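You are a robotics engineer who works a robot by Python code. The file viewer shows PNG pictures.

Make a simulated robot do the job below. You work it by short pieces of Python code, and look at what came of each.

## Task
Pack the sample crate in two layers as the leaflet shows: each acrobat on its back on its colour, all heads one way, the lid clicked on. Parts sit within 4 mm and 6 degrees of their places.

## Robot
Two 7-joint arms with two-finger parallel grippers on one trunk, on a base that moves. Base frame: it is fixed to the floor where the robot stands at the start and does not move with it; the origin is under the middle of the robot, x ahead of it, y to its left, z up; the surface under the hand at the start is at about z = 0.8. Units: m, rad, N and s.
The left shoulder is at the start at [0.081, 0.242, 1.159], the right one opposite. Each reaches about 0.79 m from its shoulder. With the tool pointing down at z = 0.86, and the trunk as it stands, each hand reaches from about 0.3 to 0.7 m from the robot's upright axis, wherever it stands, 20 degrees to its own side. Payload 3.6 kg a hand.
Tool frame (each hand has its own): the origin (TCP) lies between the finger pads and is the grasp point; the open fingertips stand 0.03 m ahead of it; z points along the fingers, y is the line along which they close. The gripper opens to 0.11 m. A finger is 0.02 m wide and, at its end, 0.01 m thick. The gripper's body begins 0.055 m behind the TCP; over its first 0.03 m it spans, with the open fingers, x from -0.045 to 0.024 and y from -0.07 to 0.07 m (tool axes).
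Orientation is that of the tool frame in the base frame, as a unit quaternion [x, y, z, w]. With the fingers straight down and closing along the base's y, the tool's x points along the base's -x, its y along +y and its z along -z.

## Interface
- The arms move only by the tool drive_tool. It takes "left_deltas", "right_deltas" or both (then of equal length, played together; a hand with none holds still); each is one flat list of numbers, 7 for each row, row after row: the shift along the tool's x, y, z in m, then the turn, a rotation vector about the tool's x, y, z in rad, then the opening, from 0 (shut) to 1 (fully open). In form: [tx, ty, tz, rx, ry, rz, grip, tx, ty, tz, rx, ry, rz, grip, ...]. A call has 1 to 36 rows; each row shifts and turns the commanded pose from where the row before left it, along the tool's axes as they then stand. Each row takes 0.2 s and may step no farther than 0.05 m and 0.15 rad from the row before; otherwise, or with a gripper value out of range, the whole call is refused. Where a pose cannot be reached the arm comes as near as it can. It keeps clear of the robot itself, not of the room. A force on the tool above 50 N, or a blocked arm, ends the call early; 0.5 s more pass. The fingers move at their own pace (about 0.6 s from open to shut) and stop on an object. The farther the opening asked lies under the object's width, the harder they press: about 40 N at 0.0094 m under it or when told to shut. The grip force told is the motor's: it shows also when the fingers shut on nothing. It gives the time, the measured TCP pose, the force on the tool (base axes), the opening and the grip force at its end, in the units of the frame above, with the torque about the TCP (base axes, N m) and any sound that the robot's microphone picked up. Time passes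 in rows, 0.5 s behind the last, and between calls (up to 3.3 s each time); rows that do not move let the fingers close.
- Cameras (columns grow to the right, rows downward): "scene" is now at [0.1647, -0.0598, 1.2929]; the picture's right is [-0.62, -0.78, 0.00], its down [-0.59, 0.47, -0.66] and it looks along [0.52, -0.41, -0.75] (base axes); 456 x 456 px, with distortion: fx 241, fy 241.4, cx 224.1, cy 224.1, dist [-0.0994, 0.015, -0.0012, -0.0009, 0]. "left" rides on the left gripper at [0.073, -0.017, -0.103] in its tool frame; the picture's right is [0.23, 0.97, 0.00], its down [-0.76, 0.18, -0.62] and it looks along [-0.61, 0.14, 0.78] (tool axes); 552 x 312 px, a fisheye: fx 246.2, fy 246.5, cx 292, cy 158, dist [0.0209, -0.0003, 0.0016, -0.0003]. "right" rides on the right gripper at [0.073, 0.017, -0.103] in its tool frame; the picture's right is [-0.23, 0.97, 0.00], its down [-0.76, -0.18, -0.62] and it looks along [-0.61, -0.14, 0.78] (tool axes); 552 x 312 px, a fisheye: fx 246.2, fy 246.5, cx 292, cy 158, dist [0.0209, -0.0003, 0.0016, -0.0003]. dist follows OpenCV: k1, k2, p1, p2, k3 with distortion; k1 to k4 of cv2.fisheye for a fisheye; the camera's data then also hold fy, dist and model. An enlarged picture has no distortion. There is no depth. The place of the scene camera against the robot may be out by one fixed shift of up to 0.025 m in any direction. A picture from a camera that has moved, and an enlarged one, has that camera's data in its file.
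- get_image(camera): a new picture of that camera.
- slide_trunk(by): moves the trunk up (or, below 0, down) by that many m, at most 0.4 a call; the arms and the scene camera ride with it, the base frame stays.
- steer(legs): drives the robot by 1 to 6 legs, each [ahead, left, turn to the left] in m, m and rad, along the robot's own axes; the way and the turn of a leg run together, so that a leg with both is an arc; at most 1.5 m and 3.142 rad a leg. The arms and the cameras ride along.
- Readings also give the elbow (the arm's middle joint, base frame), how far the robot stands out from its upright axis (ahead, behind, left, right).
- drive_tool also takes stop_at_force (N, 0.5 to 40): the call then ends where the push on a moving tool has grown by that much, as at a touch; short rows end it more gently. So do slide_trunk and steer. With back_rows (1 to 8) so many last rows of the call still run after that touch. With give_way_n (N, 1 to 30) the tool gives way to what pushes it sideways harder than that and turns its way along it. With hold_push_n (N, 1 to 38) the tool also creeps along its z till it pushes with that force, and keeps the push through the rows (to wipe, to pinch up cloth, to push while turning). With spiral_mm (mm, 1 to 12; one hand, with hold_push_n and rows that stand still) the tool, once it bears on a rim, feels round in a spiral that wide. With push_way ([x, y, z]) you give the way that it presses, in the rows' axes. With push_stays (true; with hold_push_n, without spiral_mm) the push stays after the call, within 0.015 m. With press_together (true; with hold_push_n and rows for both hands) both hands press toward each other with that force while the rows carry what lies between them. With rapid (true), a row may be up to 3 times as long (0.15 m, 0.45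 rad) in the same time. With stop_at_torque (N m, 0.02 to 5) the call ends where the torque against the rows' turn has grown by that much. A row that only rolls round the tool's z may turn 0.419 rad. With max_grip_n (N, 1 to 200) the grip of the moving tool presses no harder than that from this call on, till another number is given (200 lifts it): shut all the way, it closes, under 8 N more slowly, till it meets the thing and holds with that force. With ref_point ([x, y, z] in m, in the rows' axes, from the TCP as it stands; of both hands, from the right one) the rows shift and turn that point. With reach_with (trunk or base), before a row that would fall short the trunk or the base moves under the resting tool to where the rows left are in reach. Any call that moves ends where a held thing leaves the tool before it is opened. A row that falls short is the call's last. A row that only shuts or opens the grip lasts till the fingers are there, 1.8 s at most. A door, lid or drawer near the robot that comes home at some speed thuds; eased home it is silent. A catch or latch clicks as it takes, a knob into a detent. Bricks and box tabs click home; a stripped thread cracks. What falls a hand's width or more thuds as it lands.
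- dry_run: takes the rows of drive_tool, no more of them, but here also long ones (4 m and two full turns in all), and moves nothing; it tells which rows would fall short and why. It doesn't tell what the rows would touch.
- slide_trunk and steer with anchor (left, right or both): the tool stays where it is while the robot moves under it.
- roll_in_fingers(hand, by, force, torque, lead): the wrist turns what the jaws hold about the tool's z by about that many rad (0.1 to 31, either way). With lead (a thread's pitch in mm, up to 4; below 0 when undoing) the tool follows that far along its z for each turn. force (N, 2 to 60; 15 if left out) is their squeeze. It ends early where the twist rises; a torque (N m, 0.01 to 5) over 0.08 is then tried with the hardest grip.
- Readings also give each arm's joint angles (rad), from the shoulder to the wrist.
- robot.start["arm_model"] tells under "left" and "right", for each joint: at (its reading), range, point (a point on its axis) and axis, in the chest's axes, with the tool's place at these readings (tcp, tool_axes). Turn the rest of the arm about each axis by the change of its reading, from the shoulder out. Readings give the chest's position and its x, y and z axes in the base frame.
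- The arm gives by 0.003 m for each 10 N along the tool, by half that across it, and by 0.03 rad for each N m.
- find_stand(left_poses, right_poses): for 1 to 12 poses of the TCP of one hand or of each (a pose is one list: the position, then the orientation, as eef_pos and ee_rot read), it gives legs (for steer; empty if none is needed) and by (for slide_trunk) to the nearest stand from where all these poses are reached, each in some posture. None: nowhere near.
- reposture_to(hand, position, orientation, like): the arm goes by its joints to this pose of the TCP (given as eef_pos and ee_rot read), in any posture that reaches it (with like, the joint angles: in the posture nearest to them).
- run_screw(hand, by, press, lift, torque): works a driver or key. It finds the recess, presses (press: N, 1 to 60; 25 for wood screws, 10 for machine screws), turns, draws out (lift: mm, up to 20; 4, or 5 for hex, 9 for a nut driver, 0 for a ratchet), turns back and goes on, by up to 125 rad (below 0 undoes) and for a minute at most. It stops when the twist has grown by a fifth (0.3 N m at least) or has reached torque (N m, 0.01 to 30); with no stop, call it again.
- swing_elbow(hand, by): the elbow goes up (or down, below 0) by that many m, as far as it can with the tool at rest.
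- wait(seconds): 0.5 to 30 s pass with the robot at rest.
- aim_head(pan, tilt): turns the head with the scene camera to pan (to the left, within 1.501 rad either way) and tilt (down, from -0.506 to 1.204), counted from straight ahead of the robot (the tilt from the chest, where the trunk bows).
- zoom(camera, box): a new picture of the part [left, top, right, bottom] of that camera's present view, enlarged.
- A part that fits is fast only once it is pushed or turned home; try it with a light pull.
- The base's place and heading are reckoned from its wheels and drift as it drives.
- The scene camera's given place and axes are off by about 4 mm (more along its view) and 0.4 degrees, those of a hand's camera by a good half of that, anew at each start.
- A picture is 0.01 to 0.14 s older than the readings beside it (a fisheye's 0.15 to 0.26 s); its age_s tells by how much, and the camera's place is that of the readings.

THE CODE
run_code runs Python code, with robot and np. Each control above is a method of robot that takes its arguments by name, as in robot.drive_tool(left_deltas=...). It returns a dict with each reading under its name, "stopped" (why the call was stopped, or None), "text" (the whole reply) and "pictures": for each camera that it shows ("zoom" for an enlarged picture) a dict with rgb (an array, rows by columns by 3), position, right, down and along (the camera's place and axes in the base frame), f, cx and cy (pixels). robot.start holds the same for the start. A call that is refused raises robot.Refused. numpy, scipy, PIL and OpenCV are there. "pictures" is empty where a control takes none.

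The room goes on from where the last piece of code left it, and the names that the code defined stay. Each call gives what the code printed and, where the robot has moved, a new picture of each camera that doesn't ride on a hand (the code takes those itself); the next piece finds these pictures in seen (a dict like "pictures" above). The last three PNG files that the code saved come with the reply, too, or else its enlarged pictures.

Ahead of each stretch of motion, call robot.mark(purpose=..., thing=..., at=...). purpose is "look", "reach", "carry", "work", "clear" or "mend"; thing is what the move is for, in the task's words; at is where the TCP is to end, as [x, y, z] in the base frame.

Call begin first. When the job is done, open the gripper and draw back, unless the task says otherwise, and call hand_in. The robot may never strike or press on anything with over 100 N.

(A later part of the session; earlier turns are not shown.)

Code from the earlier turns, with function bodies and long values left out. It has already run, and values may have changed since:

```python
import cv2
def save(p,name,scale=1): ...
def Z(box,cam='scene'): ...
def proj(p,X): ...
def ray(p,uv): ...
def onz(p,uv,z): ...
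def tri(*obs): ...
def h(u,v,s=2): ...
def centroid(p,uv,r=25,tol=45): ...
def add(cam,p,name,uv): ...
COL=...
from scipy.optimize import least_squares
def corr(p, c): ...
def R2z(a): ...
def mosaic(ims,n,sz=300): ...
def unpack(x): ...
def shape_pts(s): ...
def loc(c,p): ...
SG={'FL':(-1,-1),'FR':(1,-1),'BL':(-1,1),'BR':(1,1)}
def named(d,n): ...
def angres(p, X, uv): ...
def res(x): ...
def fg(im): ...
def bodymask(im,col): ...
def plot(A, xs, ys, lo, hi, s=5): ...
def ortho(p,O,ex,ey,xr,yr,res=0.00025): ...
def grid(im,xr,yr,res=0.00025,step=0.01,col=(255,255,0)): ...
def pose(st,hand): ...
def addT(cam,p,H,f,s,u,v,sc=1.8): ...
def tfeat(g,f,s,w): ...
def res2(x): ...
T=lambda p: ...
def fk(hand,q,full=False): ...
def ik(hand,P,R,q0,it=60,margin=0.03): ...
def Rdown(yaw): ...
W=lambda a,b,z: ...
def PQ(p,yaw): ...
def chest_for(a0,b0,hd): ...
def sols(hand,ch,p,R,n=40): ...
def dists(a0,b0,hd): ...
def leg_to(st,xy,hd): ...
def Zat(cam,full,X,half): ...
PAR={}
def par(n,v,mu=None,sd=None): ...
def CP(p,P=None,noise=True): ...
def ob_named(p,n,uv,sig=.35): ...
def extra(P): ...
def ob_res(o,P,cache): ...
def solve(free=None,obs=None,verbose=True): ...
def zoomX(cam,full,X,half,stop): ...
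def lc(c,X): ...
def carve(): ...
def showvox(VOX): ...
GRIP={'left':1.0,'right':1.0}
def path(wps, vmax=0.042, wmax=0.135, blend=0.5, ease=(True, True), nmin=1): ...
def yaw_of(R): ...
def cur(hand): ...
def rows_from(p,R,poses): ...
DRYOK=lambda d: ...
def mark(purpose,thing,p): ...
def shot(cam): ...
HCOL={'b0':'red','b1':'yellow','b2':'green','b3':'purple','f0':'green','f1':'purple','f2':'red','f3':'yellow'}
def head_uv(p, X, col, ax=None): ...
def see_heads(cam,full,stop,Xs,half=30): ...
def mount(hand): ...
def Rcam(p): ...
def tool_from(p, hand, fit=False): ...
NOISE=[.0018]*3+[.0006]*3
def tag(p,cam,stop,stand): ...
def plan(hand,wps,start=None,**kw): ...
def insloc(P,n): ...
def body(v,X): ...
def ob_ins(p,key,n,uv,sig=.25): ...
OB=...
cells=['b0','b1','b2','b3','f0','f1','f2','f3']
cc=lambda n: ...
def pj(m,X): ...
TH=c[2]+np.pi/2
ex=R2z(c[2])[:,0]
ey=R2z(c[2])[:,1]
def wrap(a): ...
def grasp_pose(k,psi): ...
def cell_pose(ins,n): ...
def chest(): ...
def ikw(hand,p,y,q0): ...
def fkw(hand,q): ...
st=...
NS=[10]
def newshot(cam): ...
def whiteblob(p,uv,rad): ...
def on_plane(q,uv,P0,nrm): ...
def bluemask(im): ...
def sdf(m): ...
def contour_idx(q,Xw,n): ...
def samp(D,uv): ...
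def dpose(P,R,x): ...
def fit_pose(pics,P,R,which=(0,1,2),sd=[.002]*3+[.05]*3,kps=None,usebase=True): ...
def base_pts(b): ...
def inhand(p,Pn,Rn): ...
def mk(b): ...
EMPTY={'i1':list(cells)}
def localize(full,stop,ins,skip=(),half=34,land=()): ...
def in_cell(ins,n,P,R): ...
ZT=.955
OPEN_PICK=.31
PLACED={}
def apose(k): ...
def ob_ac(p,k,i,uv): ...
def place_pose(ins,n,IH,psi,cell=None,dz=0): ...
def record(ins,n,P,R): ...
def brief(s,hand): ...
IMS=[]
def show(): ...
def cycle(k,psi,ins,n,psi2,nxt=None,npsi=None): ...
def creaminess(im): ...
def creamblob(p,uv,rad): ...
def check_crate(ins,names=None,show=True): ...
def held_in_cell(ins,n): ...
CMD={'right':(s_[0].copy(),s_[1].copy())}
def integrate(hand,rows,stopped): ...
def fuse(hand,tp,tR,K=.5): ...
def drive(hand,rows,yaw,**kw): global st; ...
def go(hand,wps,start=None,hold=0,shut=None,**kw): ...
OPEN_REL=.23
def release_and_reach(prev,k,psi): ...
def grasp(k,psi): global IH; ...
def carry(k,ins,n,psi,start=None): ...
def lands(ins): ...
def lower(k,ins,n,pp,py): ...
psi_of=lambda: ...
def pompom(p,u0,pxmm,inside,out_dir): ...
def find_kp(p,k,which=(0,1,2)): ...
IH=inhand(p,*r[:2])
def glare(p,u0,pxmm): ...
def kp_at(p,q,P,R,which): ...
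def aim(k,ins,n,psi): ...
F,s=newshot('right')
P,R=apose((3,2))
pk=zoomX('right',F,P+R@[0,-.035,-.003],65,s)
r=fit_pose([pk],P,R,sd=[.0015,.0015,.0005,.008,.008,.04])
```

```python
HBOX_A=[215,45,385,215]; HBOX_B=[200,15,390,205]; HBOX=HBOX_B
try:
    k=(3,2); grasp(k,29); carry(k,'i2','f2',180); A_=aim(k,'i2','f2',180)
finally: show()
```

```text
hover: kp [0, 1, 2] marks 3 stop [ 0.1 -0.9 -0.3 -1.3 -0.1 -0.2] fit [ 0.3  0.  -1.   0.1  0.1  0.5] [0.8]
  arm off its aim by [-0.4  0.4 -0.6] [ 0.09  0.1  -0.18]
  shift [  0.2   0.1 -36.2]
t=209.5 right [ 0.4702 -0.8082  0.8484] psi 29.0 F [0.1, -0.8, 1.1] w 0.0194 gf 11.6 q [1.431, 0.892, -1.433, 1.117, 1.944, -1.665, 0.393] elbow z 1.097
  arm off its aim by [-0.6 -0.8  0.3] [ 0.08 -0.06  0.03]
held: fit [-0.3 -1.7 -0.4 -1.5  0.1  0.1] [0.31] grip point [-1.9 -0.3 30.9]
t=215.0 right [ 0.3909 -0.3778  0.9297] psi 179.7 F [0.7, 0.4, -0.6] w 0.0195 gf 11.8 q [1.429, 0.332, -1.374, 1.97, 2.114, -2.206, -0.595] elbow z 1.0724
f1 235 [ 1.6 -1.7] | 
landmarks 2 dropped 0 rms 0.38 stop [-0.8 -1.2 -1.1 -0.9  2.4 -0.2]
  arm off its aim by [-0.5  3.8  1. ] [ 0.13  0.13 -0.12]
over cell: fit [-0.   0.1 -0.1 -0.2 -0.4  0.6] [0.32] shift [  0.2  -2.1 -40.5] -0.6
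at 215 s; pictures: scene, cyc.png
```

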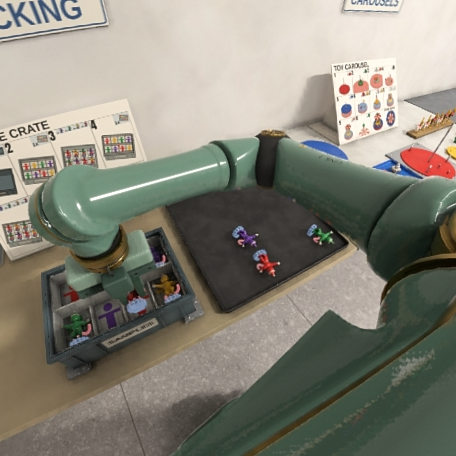

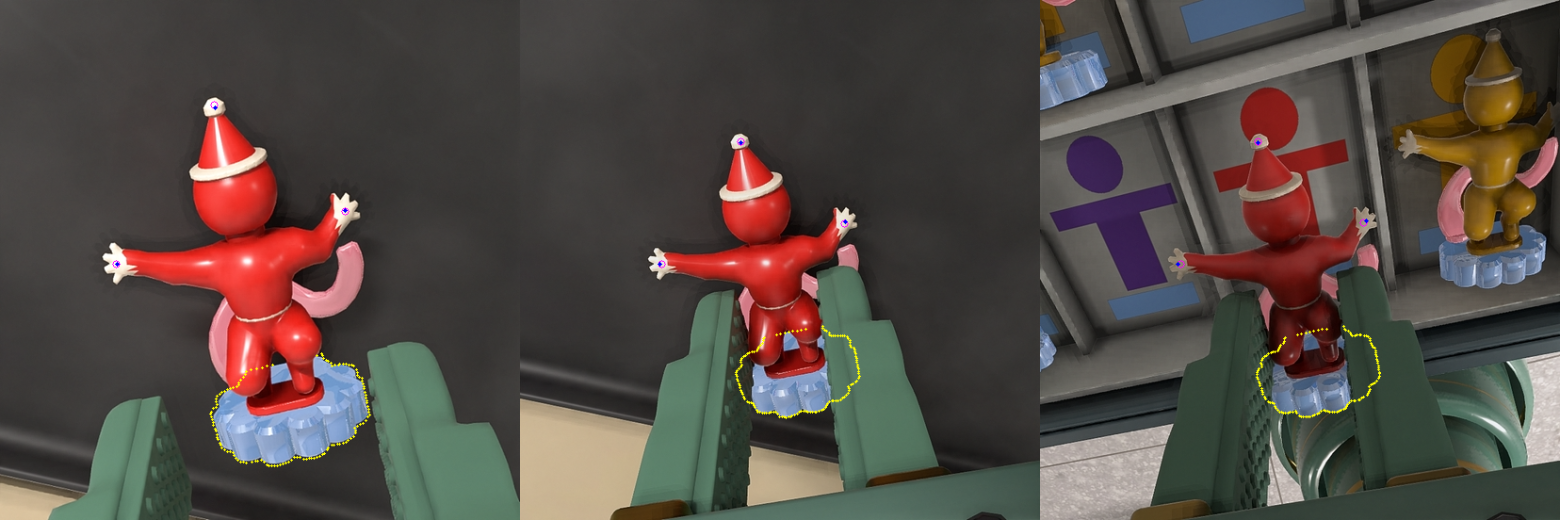

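```python
def rect_pts(x0,x1,y0,y1,st_=2.):
    xs=np.arange(x0+1,x1-.5,st_); ys=np.arange(y0+1,y1-.5,st_)
    return [(x,y0) for x in xs]+[(x,y1) for x in xs]+[(x0,y) for y in ys]+[(x1,y) for y in ys]
PE=np.array([(8.85*np.cos(t),8.85*np.sin(t)) for t in np.linspace(0,2*np.pi,24,endpoint=False)]+[q for q in rect_pts(-21.7,21.7,-17.8,-10.8) if not(abs(q[0])<8.5 and q[1]<-17)]+[q for q in rect_pts(-7.9,7.9,-44.3,-17.8) if q[1]<-18.5])/1000
def print_localize(F,s,ins,names,obs=()):
    dat=[]
    for n in names:
        Xl=insloc(PAR,'hd_'+n)+np.c_[PE,np.zeros(len(PE))]; X=np.array([body(PAR[ins],x) for x in Xl]); Xc=X.mean(0); u=proj(CP(F),Xc)
        if not(40<u[0]<F['rgb'].shape[1]-40 and 0<u[1]<F['rgb'].shape[0]-20): continue
        p=zoomX(F['cam'],F,Xc,int(np.clip(.045/np.linalg.norm(Xc-F['position'])*245,20,70)),s); m=bodymask(p['rgb'],HCOL[n]); N_=m.shape[0]
        uv=proj(CP(p),X); ok=(uv>8).all(1)&(uv<N_-8).all(1); dat.append((p,X[ok],sdf(m),((Xc-p['position'])@p['along'])/p['f']*1000))
    key=F['stop']; x=PAR[key].copy()
    for fs in (1.2,.5,.25):
        def f(x):
            P=dict(PAR); P[key]=x; c_={}; r=[x/np.array(NOISE)/1.3]+[ob_res(o,P,c_) for o in obs]
            for p,X,D,sc in dat: e=samp(D,proj(CP(p,P),X))*sc/fs; r.append(np.sign(e)*np.sqrt(np.log1p(e*e))*.5)
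            return np.concatenate(r)
        x=least_squares(f,x,x_scale=.001).x
    PAR[key]=x; good=[round(float((np.abs(samp(D,proj(CP(p),X)))*sc<.3).mean()),2) for p,X,D,sc in dat if len(X)]
    print('prints: inliers',good,'stop',(x*1000).round(1)); return dat
_loc=localize
def localize(full,stop,ins,skip=(),half=34,land=()):
    n0=len(OB); _loc(full,stop,ins,skip,half,land)
    if full['cam']=='right' and EMPTY[ins]: return print_localize(full,stop,ins,EMPTY[ins],OB[n0:])
F,s=newshot('right'); dat=localize(F,s,'i2',skip=['f2'],land=lands('i2')); ims=[]
for p,X,D,sc in dat:
    im=p['rgb'].copy()
    for u in proj(CP(p),X): cv2.circle(im,tuple(np.round(u).astype(int).tolist()),2,(255,255,0),-1)
    ims.append(im)
save(mosaic(ims,len(ims),500),'pl.png')
p=tag(Z(HBOX,'right'),'right',s,1); tp,tR=tool_from(p,'right',True); print(tp,tool_from(p,'right')[0],CMD['right'][0],A_[0],np.degrees(tR[:2,2]))
```

```text
f1 235 [ 1.6 -1.7] | 
landmarks 2 dropped 0 rms 0.39 stop [-0.8 -1.2 -1.1 -1.   2.3 -0.2]
prints: inliers [0.88, 1.0, 0.69] stop [-1.3 -1.8 -1.2  2.   3.7 -4.3]
[ 0.39   -0.3801  0.9364] [ 0.3913 -0.3789  0.9307] [ 0.3908 -0.3787  0.9319] [ 0.3908 -0.3802  0.8914] [-0.1397  0.1711]
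at 215 s; pictures: pl.png
```

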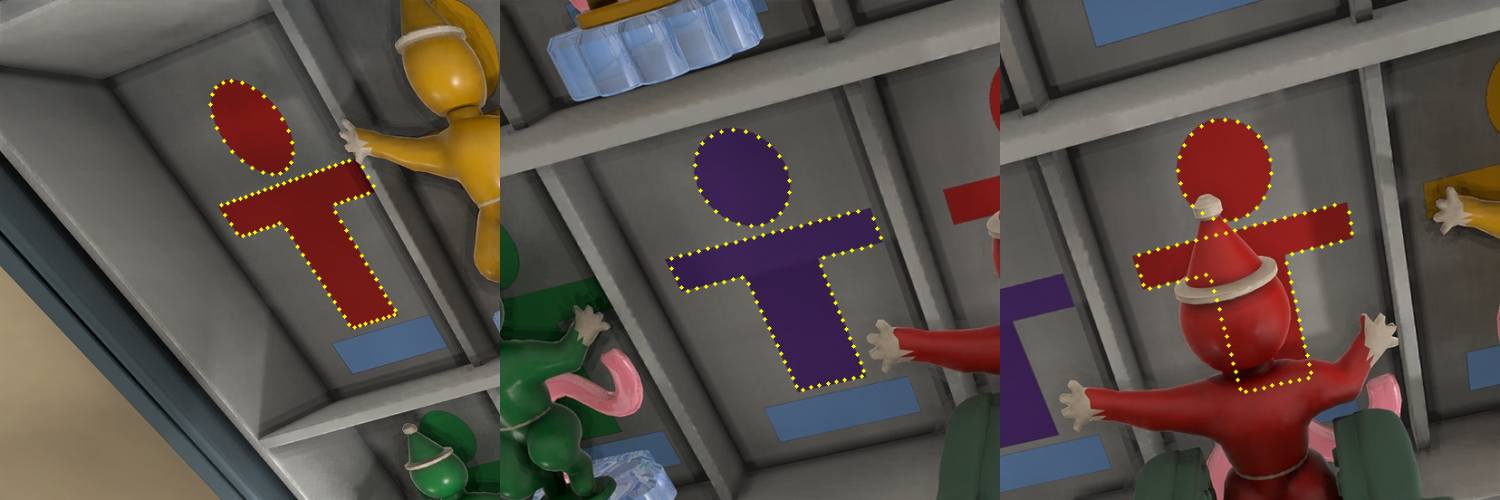

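```python
def aim(k,ins,n,psi,K=.55):
    global IH
    F,s=newshot('right'); localize(F,s,ins,skip=[n],land=lands(ins))
    p=tag(Z(HBOX,'right'),'right',s,1); tp,tR=tool_from(p,'right',True); zf=tp[2]
    r=fit_pose([p],tp+tR@IH[0],tR@IH[1],which=(0,) if abs(psi)<90 else (0,1,2),sd=[.0007]*3+[.03]*3); IH=inhand(p,*r[:2]); IMS.append(r[4][0])
    tp,tR=fuse('right',tp,tR,K); CMD['right'][0][2]=max(zf,tp[2])
    pp,py=place_pose(ins,n,IH,psi); print('over cell: fit',r[2].round(1),r[3],'shift',((pp-tp)*1000).round(1),round(np.degrees(wrap(py-yaw_of(tR))),1))
    assert np.abs((pp-tp)[:2]).max()<.005 and np.abs(r[2][3:]).max()<4,'odd aim'
    return pp+[-.0002,.0006,0],py
try:
    A_=aim(k,'i2','f2',180,K=.4); lower(k,'i2','f2',*A_)
finally: show()
```

```text
f1 235 [ 1.6 -1.7] | 
landmarks 2 dropped 0 rms 0.38 stop [-0.8 -1.2 -1.1 -0.9  2.4 -0.2]
prints: inliers [0.87, 1.0, 0.69] stop [-1.3 -1.8 -1.2  2.   3.7 -4.2]
  arm off its aim by [-0.8 -1.4  4.5] [ 0.12  0.08 -0.1 ]
over cell: fit [ 0.  -0.  -0.  -0.2 -0.2  0.1] [0.32] shift [  0.6  -1.5 -45. ] -0.6
t=217.5 right [ 0.3916 -0.3789  0.8911] psi 179.0 F [0.3, -0.2, -0.2] w 0.0195 gf 12.0 q [1.326, 0.339, -1.388, 1.951, 1.969, -2.171, -0.648] elbow z 1.0417
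   > stopped in row 6 (right hand): the force on the tool changed by as much as was asked; the commanded pose now l
b0 252 [1.1 1. ] | f1 251 [0.9 1.1] | 
landmarks 4 dropped 0 rms 0.4 stop [ 0.2  2.6 -1.3  1.  -0.1  0.1]
prints: inliers [0.87, 1.0, 0.58] stop [ 0.6  2.  -0.6  1.1 -0.   0.1]
  arm off its aim by [ 0.2 -1.5  0. ] [-0.13 -0.36  0.  ]
down: fit [ 0.2  0.  -0.   0.  -0.2 -0.3] in cell (array([ 1.1,  0.6, -1.3]), array([-1.5, -0.6, -0.3]))
at 218 s; pictures: scene, cyc.png
```

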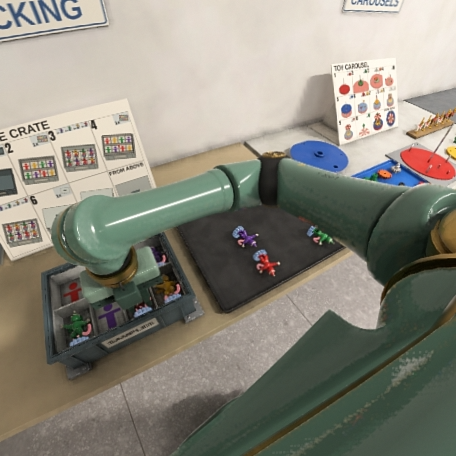

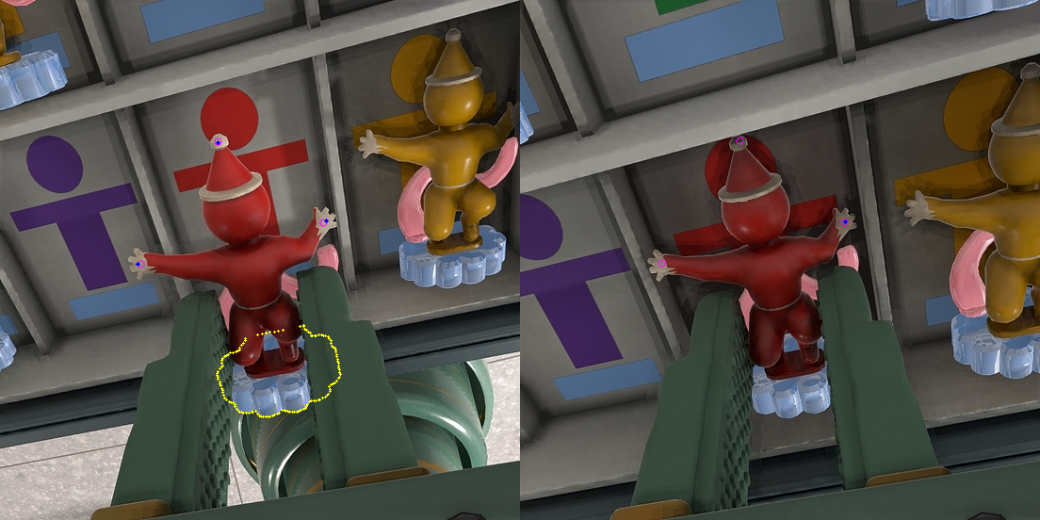

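```python
def release_and_reach(prev,k,psi):
    p,R=CMD['right']; y0=cur('right')[1]; g,y=grasp_pose(k,psi)
    GRIP['right']=OPEN_REL; top=np.r_[p[:2],ZT]; hp=g+[0,0,.036]
    rows,S=plan('right',[(p+[0,0,.03],y0,OPEN_REL,.5),(top,y0,OPEN_REL),(np.r_[g[:2],ZT-.01],y,OPEN_PICK),(hp+[0,0,.008],y,OPEN_PICK,.8),(hp,y,OPEN_PICK,.2)],CMD['right'])
    d=robot.dry_run(right_deltas=rows)
    if not DRYOK(d): GRIP['right']=0; raise RuntimeError('dry run: '+d['text'])
    mark('clear',prev+' acrobat',p); drive('right',[0,0,0,0,0,0,OPEN_REL],y0)
    mark('reach',COL[k]+' acrobat',g); drive('right',rows,y)
    assert not st['stopped']
def carry(k,ins,n,psi,start=None):
    tp,tR=CMD['right']; y=cur('right')[1]; pp,py=place_pose(ins,n,IH,psi); assert HCOL[n]==COL[k]
    mark('carry',COL[k]+' acrobat',pp)
    go('right',[(tp+[0,0,.025],y,0,.6),(np.r_[tp[:2],ZT+.004],y,0),(np.r_[pp[:2],ZT+.007],py,0),(pp+[0,0,.046],py,0,.5),(pp+[0,0,.04],py,0,.15)]); assert not st['stopped']
release_and_reach('red',(0,3),196); check_crate('i2',['f2'])
```

```text
t=218.2 right [ 0.391  -0.3797  0.8898] psi 179.0 F [0.8, -0.3, 0.6] w 0.0255 gf 0.1 q [1.326, 0.34, -1.388, 1.951, 1.969, -2.169, -0.649] elbow z 1.0413
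t=222.4 right [ 0.203  -0.7942  0.8867] psi -164.1 F [0.1, -0.1, 0.5] w 0.0336 gf 0.1 q [0.97, 1.803, -1.216, 2.14, 1.869, -1.349, -2.48] elbow z 1.1975
b0 253 [0.7 1.3] | b2 245 [0.8 1.1] | f1 249 [0.6 1.3] | 
landmarks 11 dropped 0 rms 0.19 stop [ 0.4  1.8  0.2  0.3 -0.1  0.1]
f2 [0, 2] [0] (array([1. , 0.2, 0. ]), array([0. , 0. , 0.6]))
at 222 s; pictures: scene, chk.png
```

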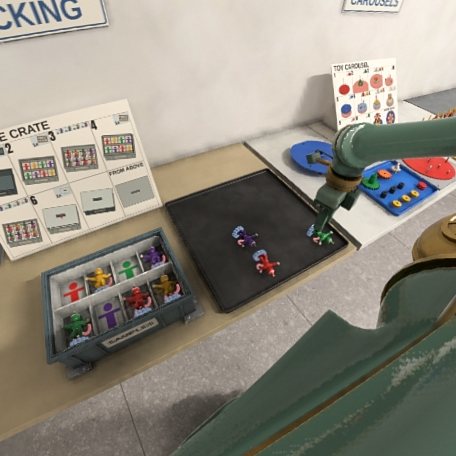

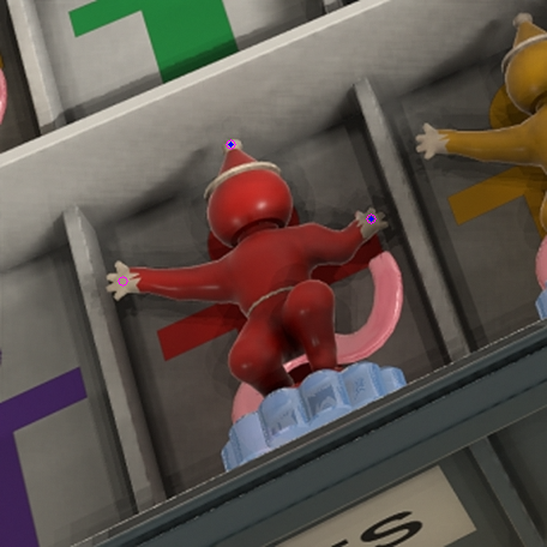

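```python
def pretest(k,psi,ins,n,psi2):
    g,y=grasp_pose(k,psi); cp,cy=cell_pose(ins,n); y2=TH+np.radians(psi2); pp=cp+R2z(cy)@[.0016,-.0127,0]+[0,0,.0445]
    p,R=CMD['right']; W_=[(g,y),(np.r_[g[:2],ZT],y)]+[(np.r_[g[:2]+(pp-g)[:2]*t,ZT],y+(y2-y)*t) for t in (.2,.4,.6,.8,1)]+[(pp,y2)]
    print(robot.dry_run(right_deltas=rows_from(p,R,[(a,Rdown(b),.3) for a,b in W_]))['text'])
pretest((0,3),196,'i2','b2',0)
```

```text
every row is in reach
at 222 s; pictures: scene
```

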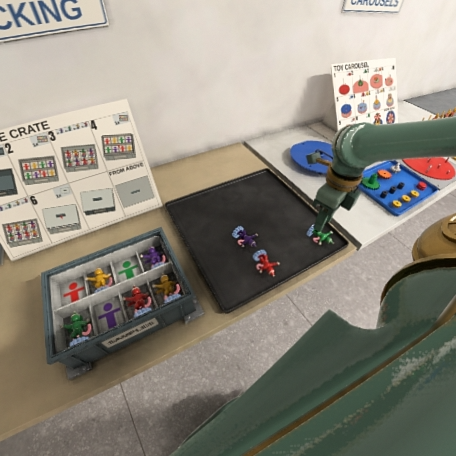

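```python
HBOX=HBOX_A
cycle((0,3),196,'i2','b2',0,(1,1),13)
pretest((1,1),13,'i2','f1',180)
```

```text
hover: kp [0] marks 4 stop [-0.3  0.7  0.9  0.7 -0.   0.2] fit [ 0.6 -0.6  0.   0.1  0.   0.3] [0.91]
  arm off its aim by [ 0.3 -1.2  0.5] [ 0.01 -0.16  0.08]
  shift [  0.5   1.2 -35.7]
t=225.2 right [ 0.2042 -0.7907  0.851 ] psi -163.9 F [0.3, 0.2, 1.3] w 0.0195 gf 12.5 q [0.925, 1.74, -1.274, 2.1, 1.761, -1.257, -2.484] elbow z 1.1791
  arm off its aim by [ 2.6  1.4 -0.2] [ 0.   -0.02  0.01]
held: fit [-0.2  0.  -0.1  0.3  0.   0.4] [0.89] grip point [-0.1  0.3 30.6]
t=232.1 right [ 0.4647 -0.4101  0.9296] psi -0.7 F [-0.3, 0.0, -0.1] w 0.0197 gf 12.4 q [1.618, 0.349, -1.541, 1.695, 2.072, -1.915, 2.145] elbow z 1.1215
b0 251 [0.9 0.6] | f1 252 [0.8 0.8] | 
landmarks 8 dropped 0 rms 0.28 stop [ 0.4  0.4 -1.6 -0.7 -0.1  0.4]
prints: inliers [0.92, 0.21] stop [ 0.1  0.9 -1.1 -0.8 -0.1  0.7]
  arm off its aim by [ 0.7 -1.6 -0.7] [-0.05  0.07 -0.04]
over cell: fit [ 0.1  0.1 -0.4  0.1 -0.4  0.2] [0.9] shift [ -0.5   1.1 -39.2] -0.1
t=234.6 right [ 0.4625 -0.4103  0.8918] psi -0.5 F [0.8, -0.9, 0.8] w 0.0197 gf 11.7 q [1.539, 0.342, -1.564, 1.676, 1.963, -1.859, 2.112] elbow z 1.0948
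   > stopped in row 6 (right hand): the force on the tool changed by as much as was asked; the commanded pose now l
b0 247 [-1.7  0.7] | f1 248 [-1.   1.1] | 
landmarks 9 dropped 1 rms 1.02 stop [-1.4  0.4 -0.7 -0.5  1.4  0.2]
prints: inliers [0.9, 0.08] stop [-2.9  0.5  0.  -0.5  1.2  0.1]
  arm off its aim by [ 0.2 -1.6  0.2] [-0.36 -0.02  0.04]
down: fit [ 0. -0. -0. -0.  0. -0.] in cell (array([1. , 0.5, 0. ]), array([ 0.6, -0.7,  0. ]))
t=235.1 right [ 0.4631 -0.4099  0.891 ] psi -0.5 F [-0.2, -0.3, -0.1] w 0.0256 gf 0.0 q [1.538, 0.342, -1.564, 1.672, 1.963, -1.859, 2.11] elbow z 1.0965
t=238.0 right [ 0.3518 -0.6669  0.8847] psi 12.7 F [-0.2, 0.3, -0.5] w 0.0334 gf 0.0 q [1.368, 1.185, -1.415, 2.044, 1.909, -1.761, 1.354] elbow z 1.114
b0 253 [0.6 1.2] | f1 249 [0.5 1.3] | 
landmarks 13 dropped 1 rms 0.73 stop [ 0.7  1.5 -0.2  0.3 -0.1  0.1]
b2 [0, 1, 2] [0.38] (array([ 1.3, -0.5,  0.1]), array([ 0.3, -0.2, -0.2]))
every row is in reach
at 238 s; pictures: scene, chk.png, cyc.png
```

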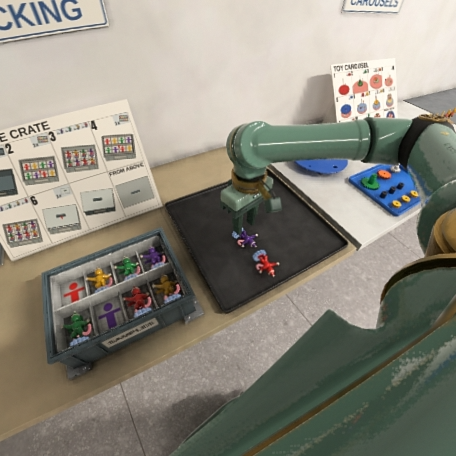

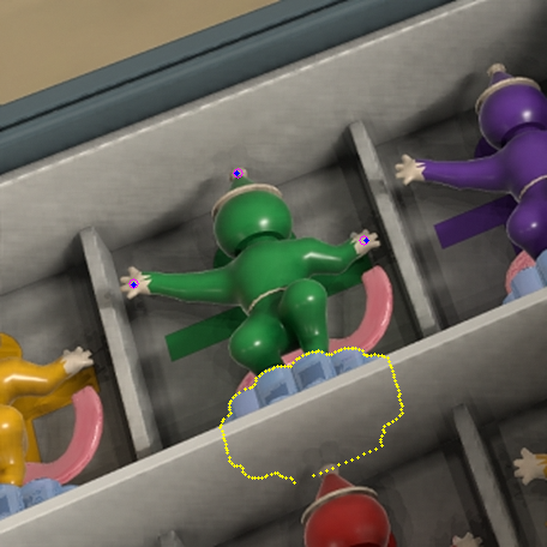

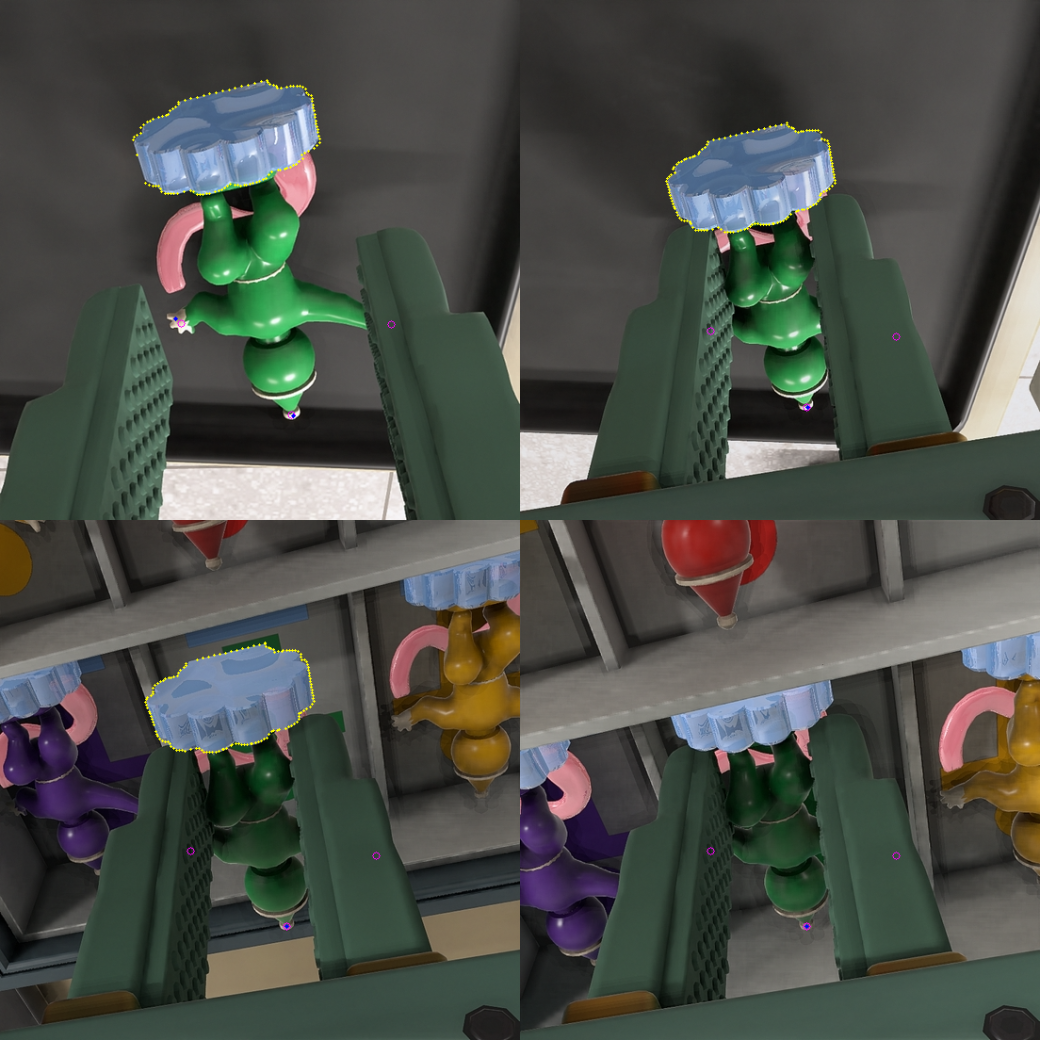

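```python
HBOX=HBOX_B
cycle((1,1),13,'i2','f1',180,(0,1),176)
pretest((0,1),176,'i2','b0',0)
```

```text
hover: kp [0, 2] marks 2 stop [ 0.2 -0.8 -0.4 -1.9 -0.1 -0.2] fit [-0.4 -0.1 -1.1  0.2  0.1 -0.2] [0.82]
  arm off its aim by [-0.5  0.  -0.2] [ 0.36  0.08 -0.25]
  shift [  0.3  -0.4 -36.5]
t=240.7 right [ 0.3506 -0.6679  0.8494] psi 12.8 F [-0.2, 0.9, 1.3] w 0.0194 gf 11.8 q [1.288, 1.164, -1.429, 2.004, 1.798, -1.672, 1.307] elbow z 1.0994
  arm off its aim by [-1.5  0.1  1.8] [ 0.   -0.12  0.07]
held: fit [ 0.1 -1.5 -0.9 -2.4  1.6 -0.7] [0.32] grip point [-1.8 -0.1 31.4]
t=246.6 right [ 0.4136 -0.3242  0.9286] psi -179.6 F [0.3, -0.7, 0.3] w 0.0194 gf 11.7 q [1.295, 0.108, -1.232, 1.785, 2.131, -2.47, -0.485] elbow z 1.0318

landmarks 1 dropped 0 rms 0.23 stop [-1.4  1.3  0.   1.3  2.1  0.7]
prints: inliers [0.7] stop [-3.4  3.7  1.   2.2  2.4 -0.5]
  arm off its aim by [-2.   0.8 -0.6] [ 0.17  0.17 -0.11]
over cell: fit [-0.3 -0.1 -0.2  0.6 -0.4  1.6] [0.32] shift [  1.1  -0.8 -39.4] -1.6
t=249.1 right [ 0.415  -0.3239  0.8918] psi 179.1 F [-0.4, -0.6, 1.3] w 0.0194 gf 11.9 q [1.189, 0.103, -1.234, 1.754, 1.983, -2.442, -0.548] elbow z 1.0029
   > stopped in row 6 (right hand): the force on the tool changed by as much as was asked; the commanded pose now l

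landmarks 3 dropped 0 rms 0.17 stop [ 0.1  1.2 -0.1  1.7 -0.1  0.1]
prints: inliers [0.48] stop [-0.1  2.4  0.4  1.8 -0.1  0.2]
  arm off its aim by [ 0.3 -0.1  0.8] [-0.35 -0.14  0.25]
down: fit [ 0.   0.1  0.1  0.1 -0.2 -0.1] in cell (array([-0.3,  0.1, -0.2]), array([-1.1,  0.9,  0.1]))
t=249.8 right [ 0.415  -0.3242  0.8919] psi 179.1 F [-0.6, -0.8, -0.2] w 0.0254 gf 0.0 q [1.19, 0.105, -1.234, 1.754, 1.984, -2.44, -0.548] elbow z 1.0038
t=253.2 right [ 0.271  -0.6358  0.8861] psi 176.3 F [0.0, 0.5, -0.6] w 0.0336 gf 0.0 q [0.599, 1.232, -0.639, 2.374, 1.906, -2.042, -1.258] elbow z 1.0584
b0 252 [0.6 1.2] | 
landmarks 17 dropped 0 rms 0.32 stop [ 0.6  1.6 -0.1  0.2 -0.1  0. ]
f1 [0, 1, 2] [0] (array([-0.5,  0.2,  0.1]), array([ 0.1, -0.1,  0.3]))
every row is in reach
at 253 s; pictures: scene, chk.png, cyc.png
```

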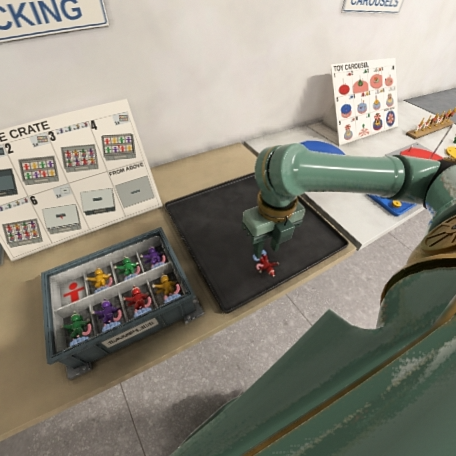

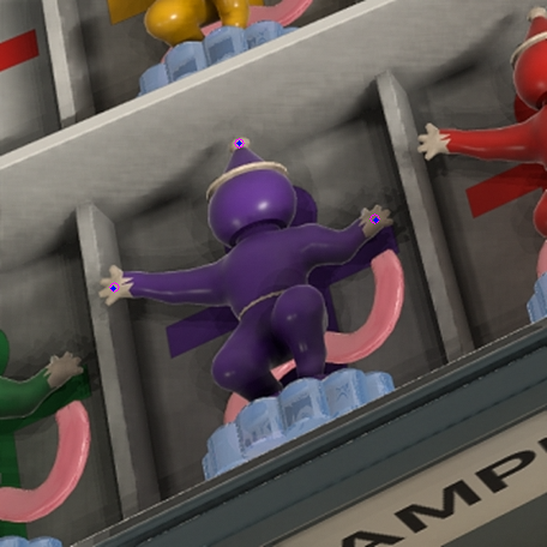

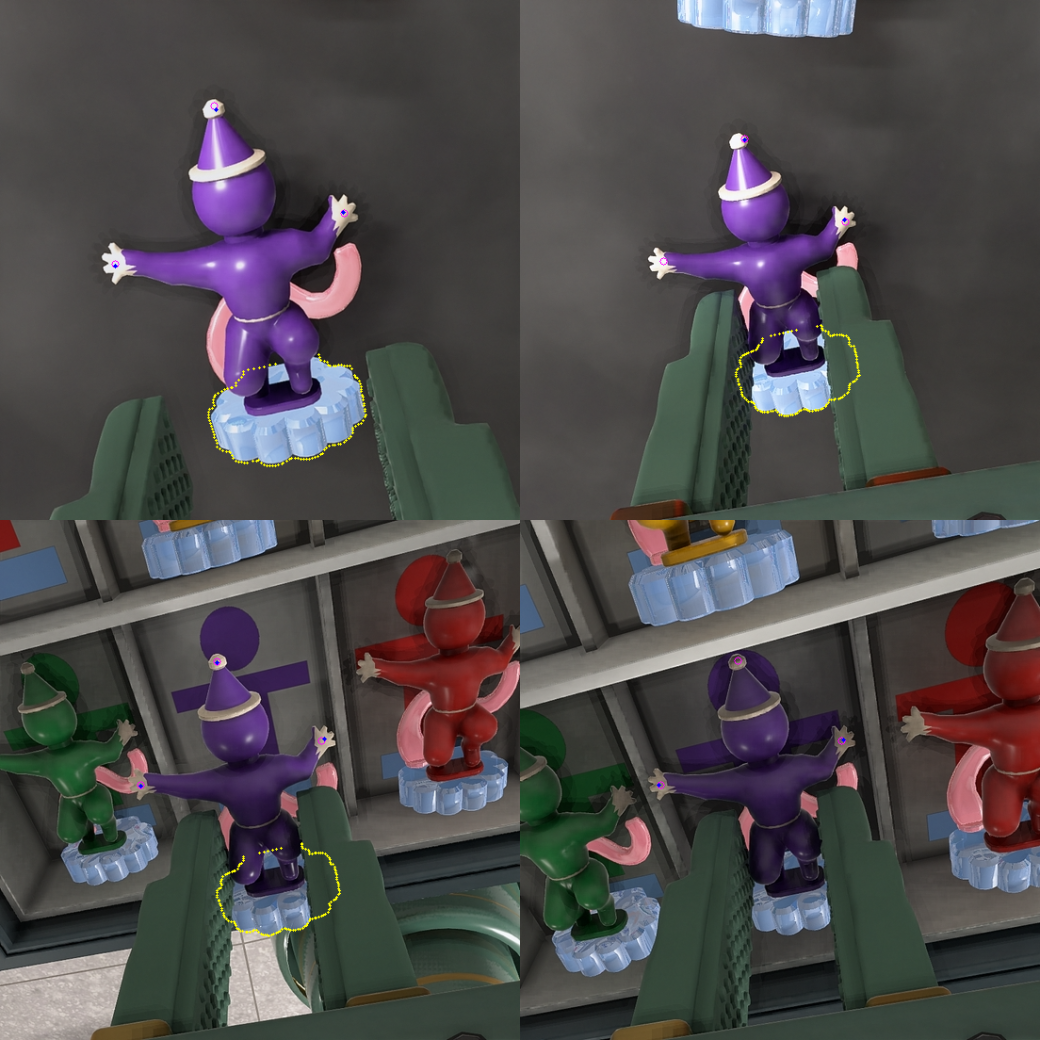

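```python
HBOX=HBOX_A
cycle((0,1),176,'i2','b0',0)
Ll=tag(Z([25,0,165,170],'left'),'left',NS[0]+100,1); save(Ll,'Ll.png',2)
```

```text
hover: kp [0] marks 1 stop [-0.6  1.3  0.1  1.6  0.4 -0. ] fit [ 0.8 -0.2 -0.5  0.4  0.1  0.4] [0.87]
  arm off its aim by [-0.1  0.4  1.2] [0.02 0.03 0.18]
  shift [  0.5   0.4 -36.7]
t=256.1 right [ 0.2728 -0.6344  0.8502] psi 176.8 F [0.4, -0.5, 0.1] w 0.0195 gf 11.7 q [0.489, 1.173, -0.634, 2.32, 1.765, -1.995, -1.332] elbow z 1.0371
  arm off its aim by [ 0.3 -0.8  1.2] [-0.05  0.09  0.09]
held: fit [-0.2  0.5 -0.  -0.2  1.   0.7] [0.88] grip point [-0.5  0.3 30.5]
t=262.7 right [ 0.5121 -0.3015  0.929 ] psi -0.9 F [-0.1, -0.2, 0.1] w 0.0197 gf 12.1 q [1.656, -0.042, -1.59, 1.255, 2.082, -1.85, 2.072] elbow z 1.1336

landmarks 12 dropped 1 rms 0.53 stop [ 0.5  0.4 -1.5  0.1 -0.4 -0.2]
prints: inliers [0.09] stop [ 0.6  0.4 -1.6  0.1 -0.4 -0.2]
  arm off its aim by [ 1.2 -0.  -1.2] [0.08 0.06 0.  ]
over cell: fit [ 0.1  0.1 -0.3 -0.1 -0.7 -0. ] [0.91] shift [ -0.8   0.1 -39. ] 0.0
t=265.1 right [ 0.5082 -0.3015  0.8899] psi -0.7 F [-0.3, 0.0, 1.5] w 0.0197 gf 11.5 q [1.583, -0.047, -1.616, 1.239, 1.986, -1.785, 2.037] elbow z 1.11
   > stopped in row 6 (right hand): the force on the tool changed by as much as was asked; the commanded pose now l

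landmarks 11 dropped 2 rms 0.92 stop [-0.2  0.1 -0.5 -0.7  0.1  0.9]
prints: inliers [0.11] stop [-0.3  0.6 -0.3 -0.7  0.2  0.8]
  arm off its aim by [ 0.3 -0.5  2.5] [ 0.01 -0.28  0.06]
down: fit [-0.  -0.  -0.  -0.2  0.   0. ] in cell (array([-0.2,  0.2,  0.5]), array([0.3, 0.5, 0.1]))
at 265 s; pictures: scene, cyc.png, Ll.png
```

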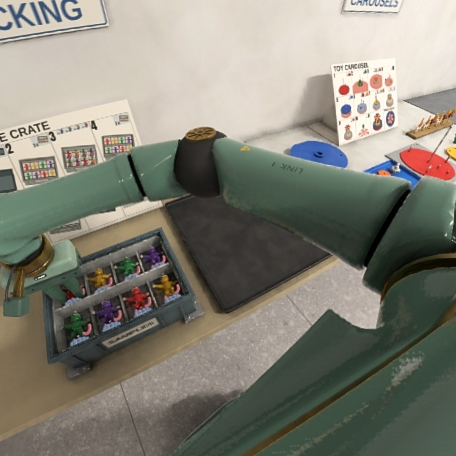

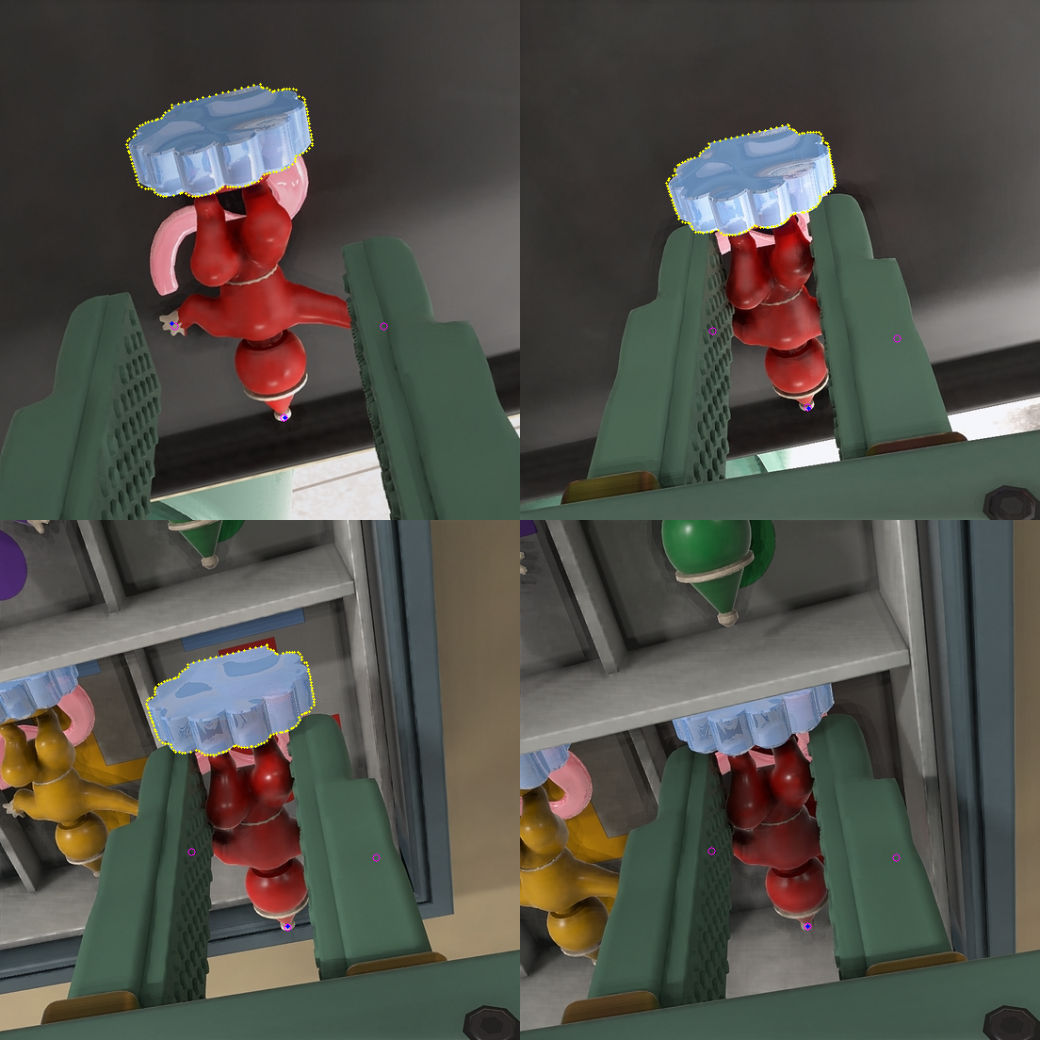

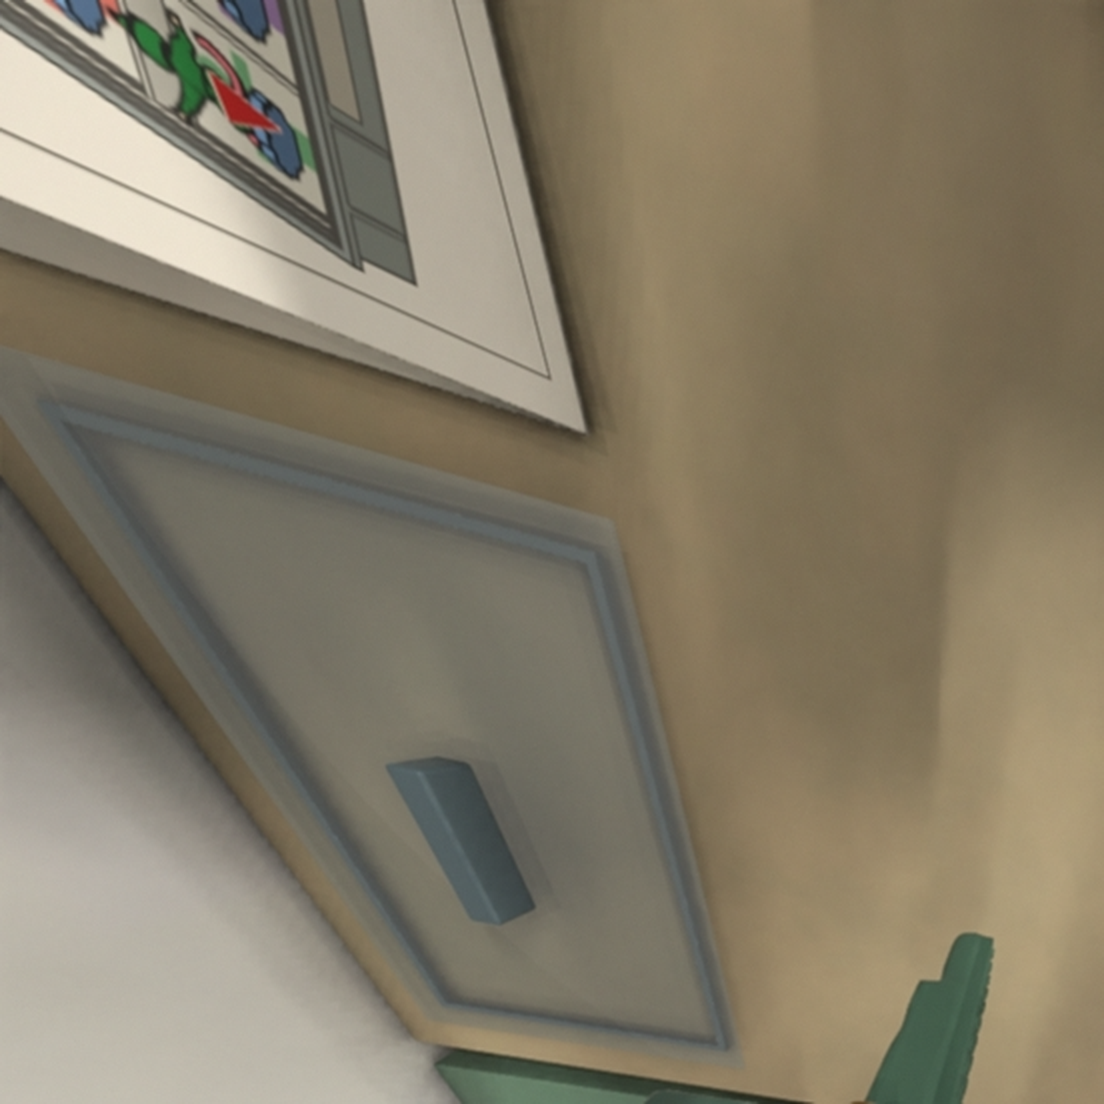

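```python
T=lambda p:np.array([p[0]*ex[0]+p[1]*ex[1],p[0]*ey[0]+p[1]*ey[1]])
q=CP(Ll); pts=[onz(q,h(*uv),.808) for uv in [(603,553),(48,400),(445,1003),(730,1049)]]
print([T(x) for x in pts]); lidc=np.mean(pts,0); print(T(lidc),T(onz(q,h(587,434),.806)),T(onz(q,h(0,478),.804)),T(PAR['crate']),T(st['robot x, y, heading']),np.degrees(st['robot x, y, heading'][2]-TH))
for z in (.825,.83,.835): print(z,[T(onz(q,h(*uv),z)) for uv in [(388,766),(427,762),(473,920),(498,923)]])
ca,cb=T(PAR['crate']); la,lb=T(lidc)
def dl(a0,b0,hd):
    c_,Rc_=chest_for(a0,b0,np.radians(hd)); sl=c_+Rc_@[.0195,.242,0]
    R_=R2z(np.radians(hd)); front=max((R_@[sx*.26,sy*.22,0])[1] for sx in(-1,1) for sy in (-1,1))+b0
    return [round(np.linalg.norm(W(a,b,z+.19)-sl),3) for a,b,z in [(la,lb,.845),(ca,cb,.925)]],round(front,2)
for hd in (-15,-30,-45,-60):
    for a0 in (-.15,-.05,.05): print(hd,a0,dl(a0,.12,hd))
lp=[PQ(W(la,lb,.845),TH+np.pi/2),PQ(W(la,lb,.9),TH+np.pi/2),PQ(W(ca,cb,.92),TH+np.pi/2),PQ(W(ca,cb,.97),TH+np.pi/2)]
print(robot.find_stand(left_poses=lp)['text'])
```

```text
[array([-0.1162,  0.8114]), array([-0.118 ,  0.9775]), array([-0.3552,  0.9757]), array([-0.3533,  0.8092])]
[-0.2357  0.8935] [-0.0862  0.8083] [-0.1436  1.0172] [0.164  0.5598] [0.2326 0.1125] 10.356967690395843
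0.825 [array([-0.2075,  0.9128]), array([-0.202 ,  0.8956]), array([-0.2781,  0.9121]), array([-0.277 ,  0.9002])]
0.83 [array([-0.2055,  0.9072]), array([-0.2001,  0.8903]), array([-0.2747,  0.9065]), array([-0.2736,  0.8949])]
0.835 [array([-0.2035,  0.9016]), array([-0.1982,  0.885 ]), array([-0.2712,  0.9009]), array([-0.2702,  0.8895])]
-15 -0.15 ([np.float64(0.604), np.float64(0.564)], np.float64(0.4))
-15 -0.05 ([np.float64(0.595), np.float64(0.476)], np.float64(0.4))
-15 0.05 ([np.float64(0.603), np.float64(0.395)], np.float64(0.4))
-30 -0.15 ([np.float64(0.556), np.float64(0.495)], np.float64(0.44))
-30 -0.05 ([np.float64(0.556), np.float64(0.407)], np.float64(0.44))
-30 0.05 ([np.float64(0.574), np.float64(0.325)], np.float64(0.44))
-45 -0.15 ([np.float64(0.528), np.float64(0.425)], np.float64(0.46))
-45 -0.05 ([np.float64(0.541), np.float64(0.338)], np.float64(0.46))
-45 0.05 ([np.float64(0.571), np.float64(0.26)], np.float64(0.46))
-60 -0.15 ([np.float64(0.526), np.float64(0.359)], np.float64(0.46))
-60 -0.05 ([np.float64(0.552), np.float64(0.276)], np.float64(0.46))
-60 0.05 ([np.float64(0.593), np.float64(0.209)], np.float64(0.46))
legs: [[0.15, 0.225, 0.0], [0.0, 0.0, -0.524]]
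by: -0.1
at 265 s; pictures: scene
```

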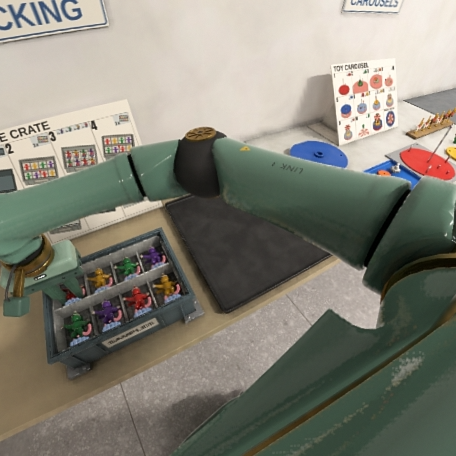

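```python
def chest_for(a0,b0,hd):
    Rb=R2z(TH+hd); return W(a0,b0,0)+Rb@np.array([.061,.002,1.1629]),Rb@np.array(robot.start['chest axes']).T
OUT=np.array([(.205,.134),(.195,.165),(.145,.216),(.126,.26),(.206,0),(0,.27)])
def dl(a0,b0,hd):
    c_,Rc_=chest_for(a0,b0,np.radians(hd)); sl=c_+Rc_@[.0195,.242,0]; t=np.radians(-hd)
    return [round(float(np.linalg.norm(W(a,b,z+.19)-sl)),3) for a,b,z in [(la,lb,.845),(ca,cb,.925)]],round(float((OUT@[np.cos(t),np.sin(t)]).max()+b0),3)
for hd in (-25,-35,-45):
    for a0 in (-.12,-.06,0): print(hd,a0,dl(a0,.145,hd))
print(st['left_joint angles'])
for a0,b0,hd in [(-.07,.145,-40)]:
    c_,Rc_=chest_for(a0,b0,np.radians(hd)); q_=np.array(st['left_joint angles'])
    for a,b,z in [(la,lb,.89),(la,lb,.845),(la,.68,.96),(ca,cb,.97),(ca,cb,.925)]:
        q_,e=ik('left',Rc_.T@(W(a,b,z)-c_),Rc_.T@Rdown(TH+np.pi/2),q_); el=c_+Rc_@fk('left',q_,True)[2][3]; print(q_.round(2),round(e,4),T(el).round(2),el[2].round(2))
```

```text
-25 -0.12 ([0.59, 0.53], 0.391)
-25 -0.06 ([0.586, 0.478], 0.391)
-25 0 ([0.588, 0.427], 0.391)
-35 -0.12 ([0.558, 0.487], 0.399)
-35 -0.06 ([0.557, 0.434], 0.399)
-35 0 ([0.563, 0.383], 0.399)
-45 -0.12 ([0.534, 0.443], 0.418)
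-45 -0.06 ([0.537, 0.39], 0.418)
-45 0 ([0.547, 0.339], 0.418)
[1.993, 0.794, -1.977, 1.412, -1.857, 1.649, -1.679]
[ 1.88  1.26 -2.07  1.14 -1.81  1.5  -1.47] 0.0001 [-0.35  0.64] 1.16
[ 1.75  1.22 -2.06  1.08 -1.71  1.36 -1.45] 0.0001 [-0.34  0.65] 1.15
[ 2.13  1.86 -1.92  2.23 -2.32  2.04 -1.17] 0.0 [-0.48  0.52] 1.13
[ 2.04  0.42 -1.93  1.8  -1.8   1.53 -0.02] 0.0 [-0.1   0.65] 1.24
[ 1.95  0.41 -1.97  1.79 -1.87  1.45  0.03] 0.0 [-0.09  0.65] 1.21
at 265 s; pictures: none, as the robot has not moved
```

```python
p=CMD['right'][0]; y0=cur('right')[1]; park=W(.46,.52,.99)
mark('clear','red acrobat',park); drive('right',[0,0,0,0,0,0,OPEN_REL],y0)
go('right',[(p+[0,0,.03],y0,OPEN_REL,.5),(np.r_[p[:2],ZT+.005],y0,OPEN_REL),(park,y0,1.)])
S_,ss=newshot('scene'); C6={n:zoomX('scene',S_,named(PAR,'cr_'+n),22,ss) for n in SG}
localize(S_,ss,'i2',half=20,land=[v for (i2,m),v in PLACED.items() if i2=='i2' and m!='b0'])
ims=[]
for n in cells:
    P,R=apose(PLACED['i2',n]); pz=zoomX('scene',S_,P+R@[0,-.033,0],27,ss); kp=kp_at(pz,CP(pz),P,R,(0,1,2))
    r=fit_pose([pz],P,R,sd=[.003,.003,.0005,.01,.03,.08],kps=[kp]); print(n,list(kp),r[3],in_cell('i2',n,*r[:2])); ims+=r[4]
save(mosaic(ims,4,430),'layer2.png')
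Sz=tag(Z([35,220,205,390]),'scene',ss,1); im=cv2.resize(Sz['rgb'],None,fx=3,fy=3,interpolation=cv2.INTER_CUBIC)
for n in SG:
    for X in (body(PAR['i2'],insloc(PAR,'in_'+n)),named(PAR,'cr_'+n)): cv2.circle(im,tuple(np.round((proj(CP(Sz),X)+.5)*3-.5).astype(int).tolist()),5,(255,255,0),1)
save(im,'top.png')
```

```text
t=265.9 right [ 0.5083 -0.302   0.8897] psi -0.7 F [-0.5, -0.1, -0.1] w 0.0256 gf 0.1 q [1.583, -0.045, -1.618, 1.241, 1.986, -1.785, 2.037] elbow z 1.11
t=269.0 right [ 0.2957 -0.6259  0.9918] psi -0.7 F [0.1, 0.2, -0.3] w 0.1097 gf 0.0 q [1.805, 1.283, -1.553, 2.354, 2.281, -1.97, 1.902] elbow z 1.1693

landmarks 17 dropped 0 rms 0.27 stop [ 0.7  1.4 -0.   0.3 -0.1  0. ]
b0 [0, 1] [0.42] (array([-0.1, -0. ,  0. ]), array([ 0.1, -0.5, -0.3]))
b1 [0, 1] [0.41] (array([-0.6, -0.7,  0.1]), array([ 0.3, -0.3,  0. ]))
b2 [0, 1, 2] [0.4] (array([ 1.3, -0.5,  0.1]), array([ 0.4, -0.1, -0.2]))
b3 [0, 1] [0.41] (array([0.6, 0.1, 0.1]), array([ 0.4, -0.4,  0.2]))
f0 [0, 1, 2] [0.46] (array([-0.3, -1. ,  0.1]), array([ 0.1, -0.4, -0.1]))
f1 [0, 1, 2] [0.5] (array([-0.5,  0.3, -0. ]), array([-0. , -0.1,  0.2]))
f2 [0, 1] [0.47] (array([0.4, 0. , 0.1]), array([ 0.3, -0.2, -0. ]))
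f3 [2] [0.52] (array([ 1.9, -0.3,  0. ]), array([ 0.2, -0.3, -0.5]))
at 269 s; pictures: scene, layer2.png, top.png
```

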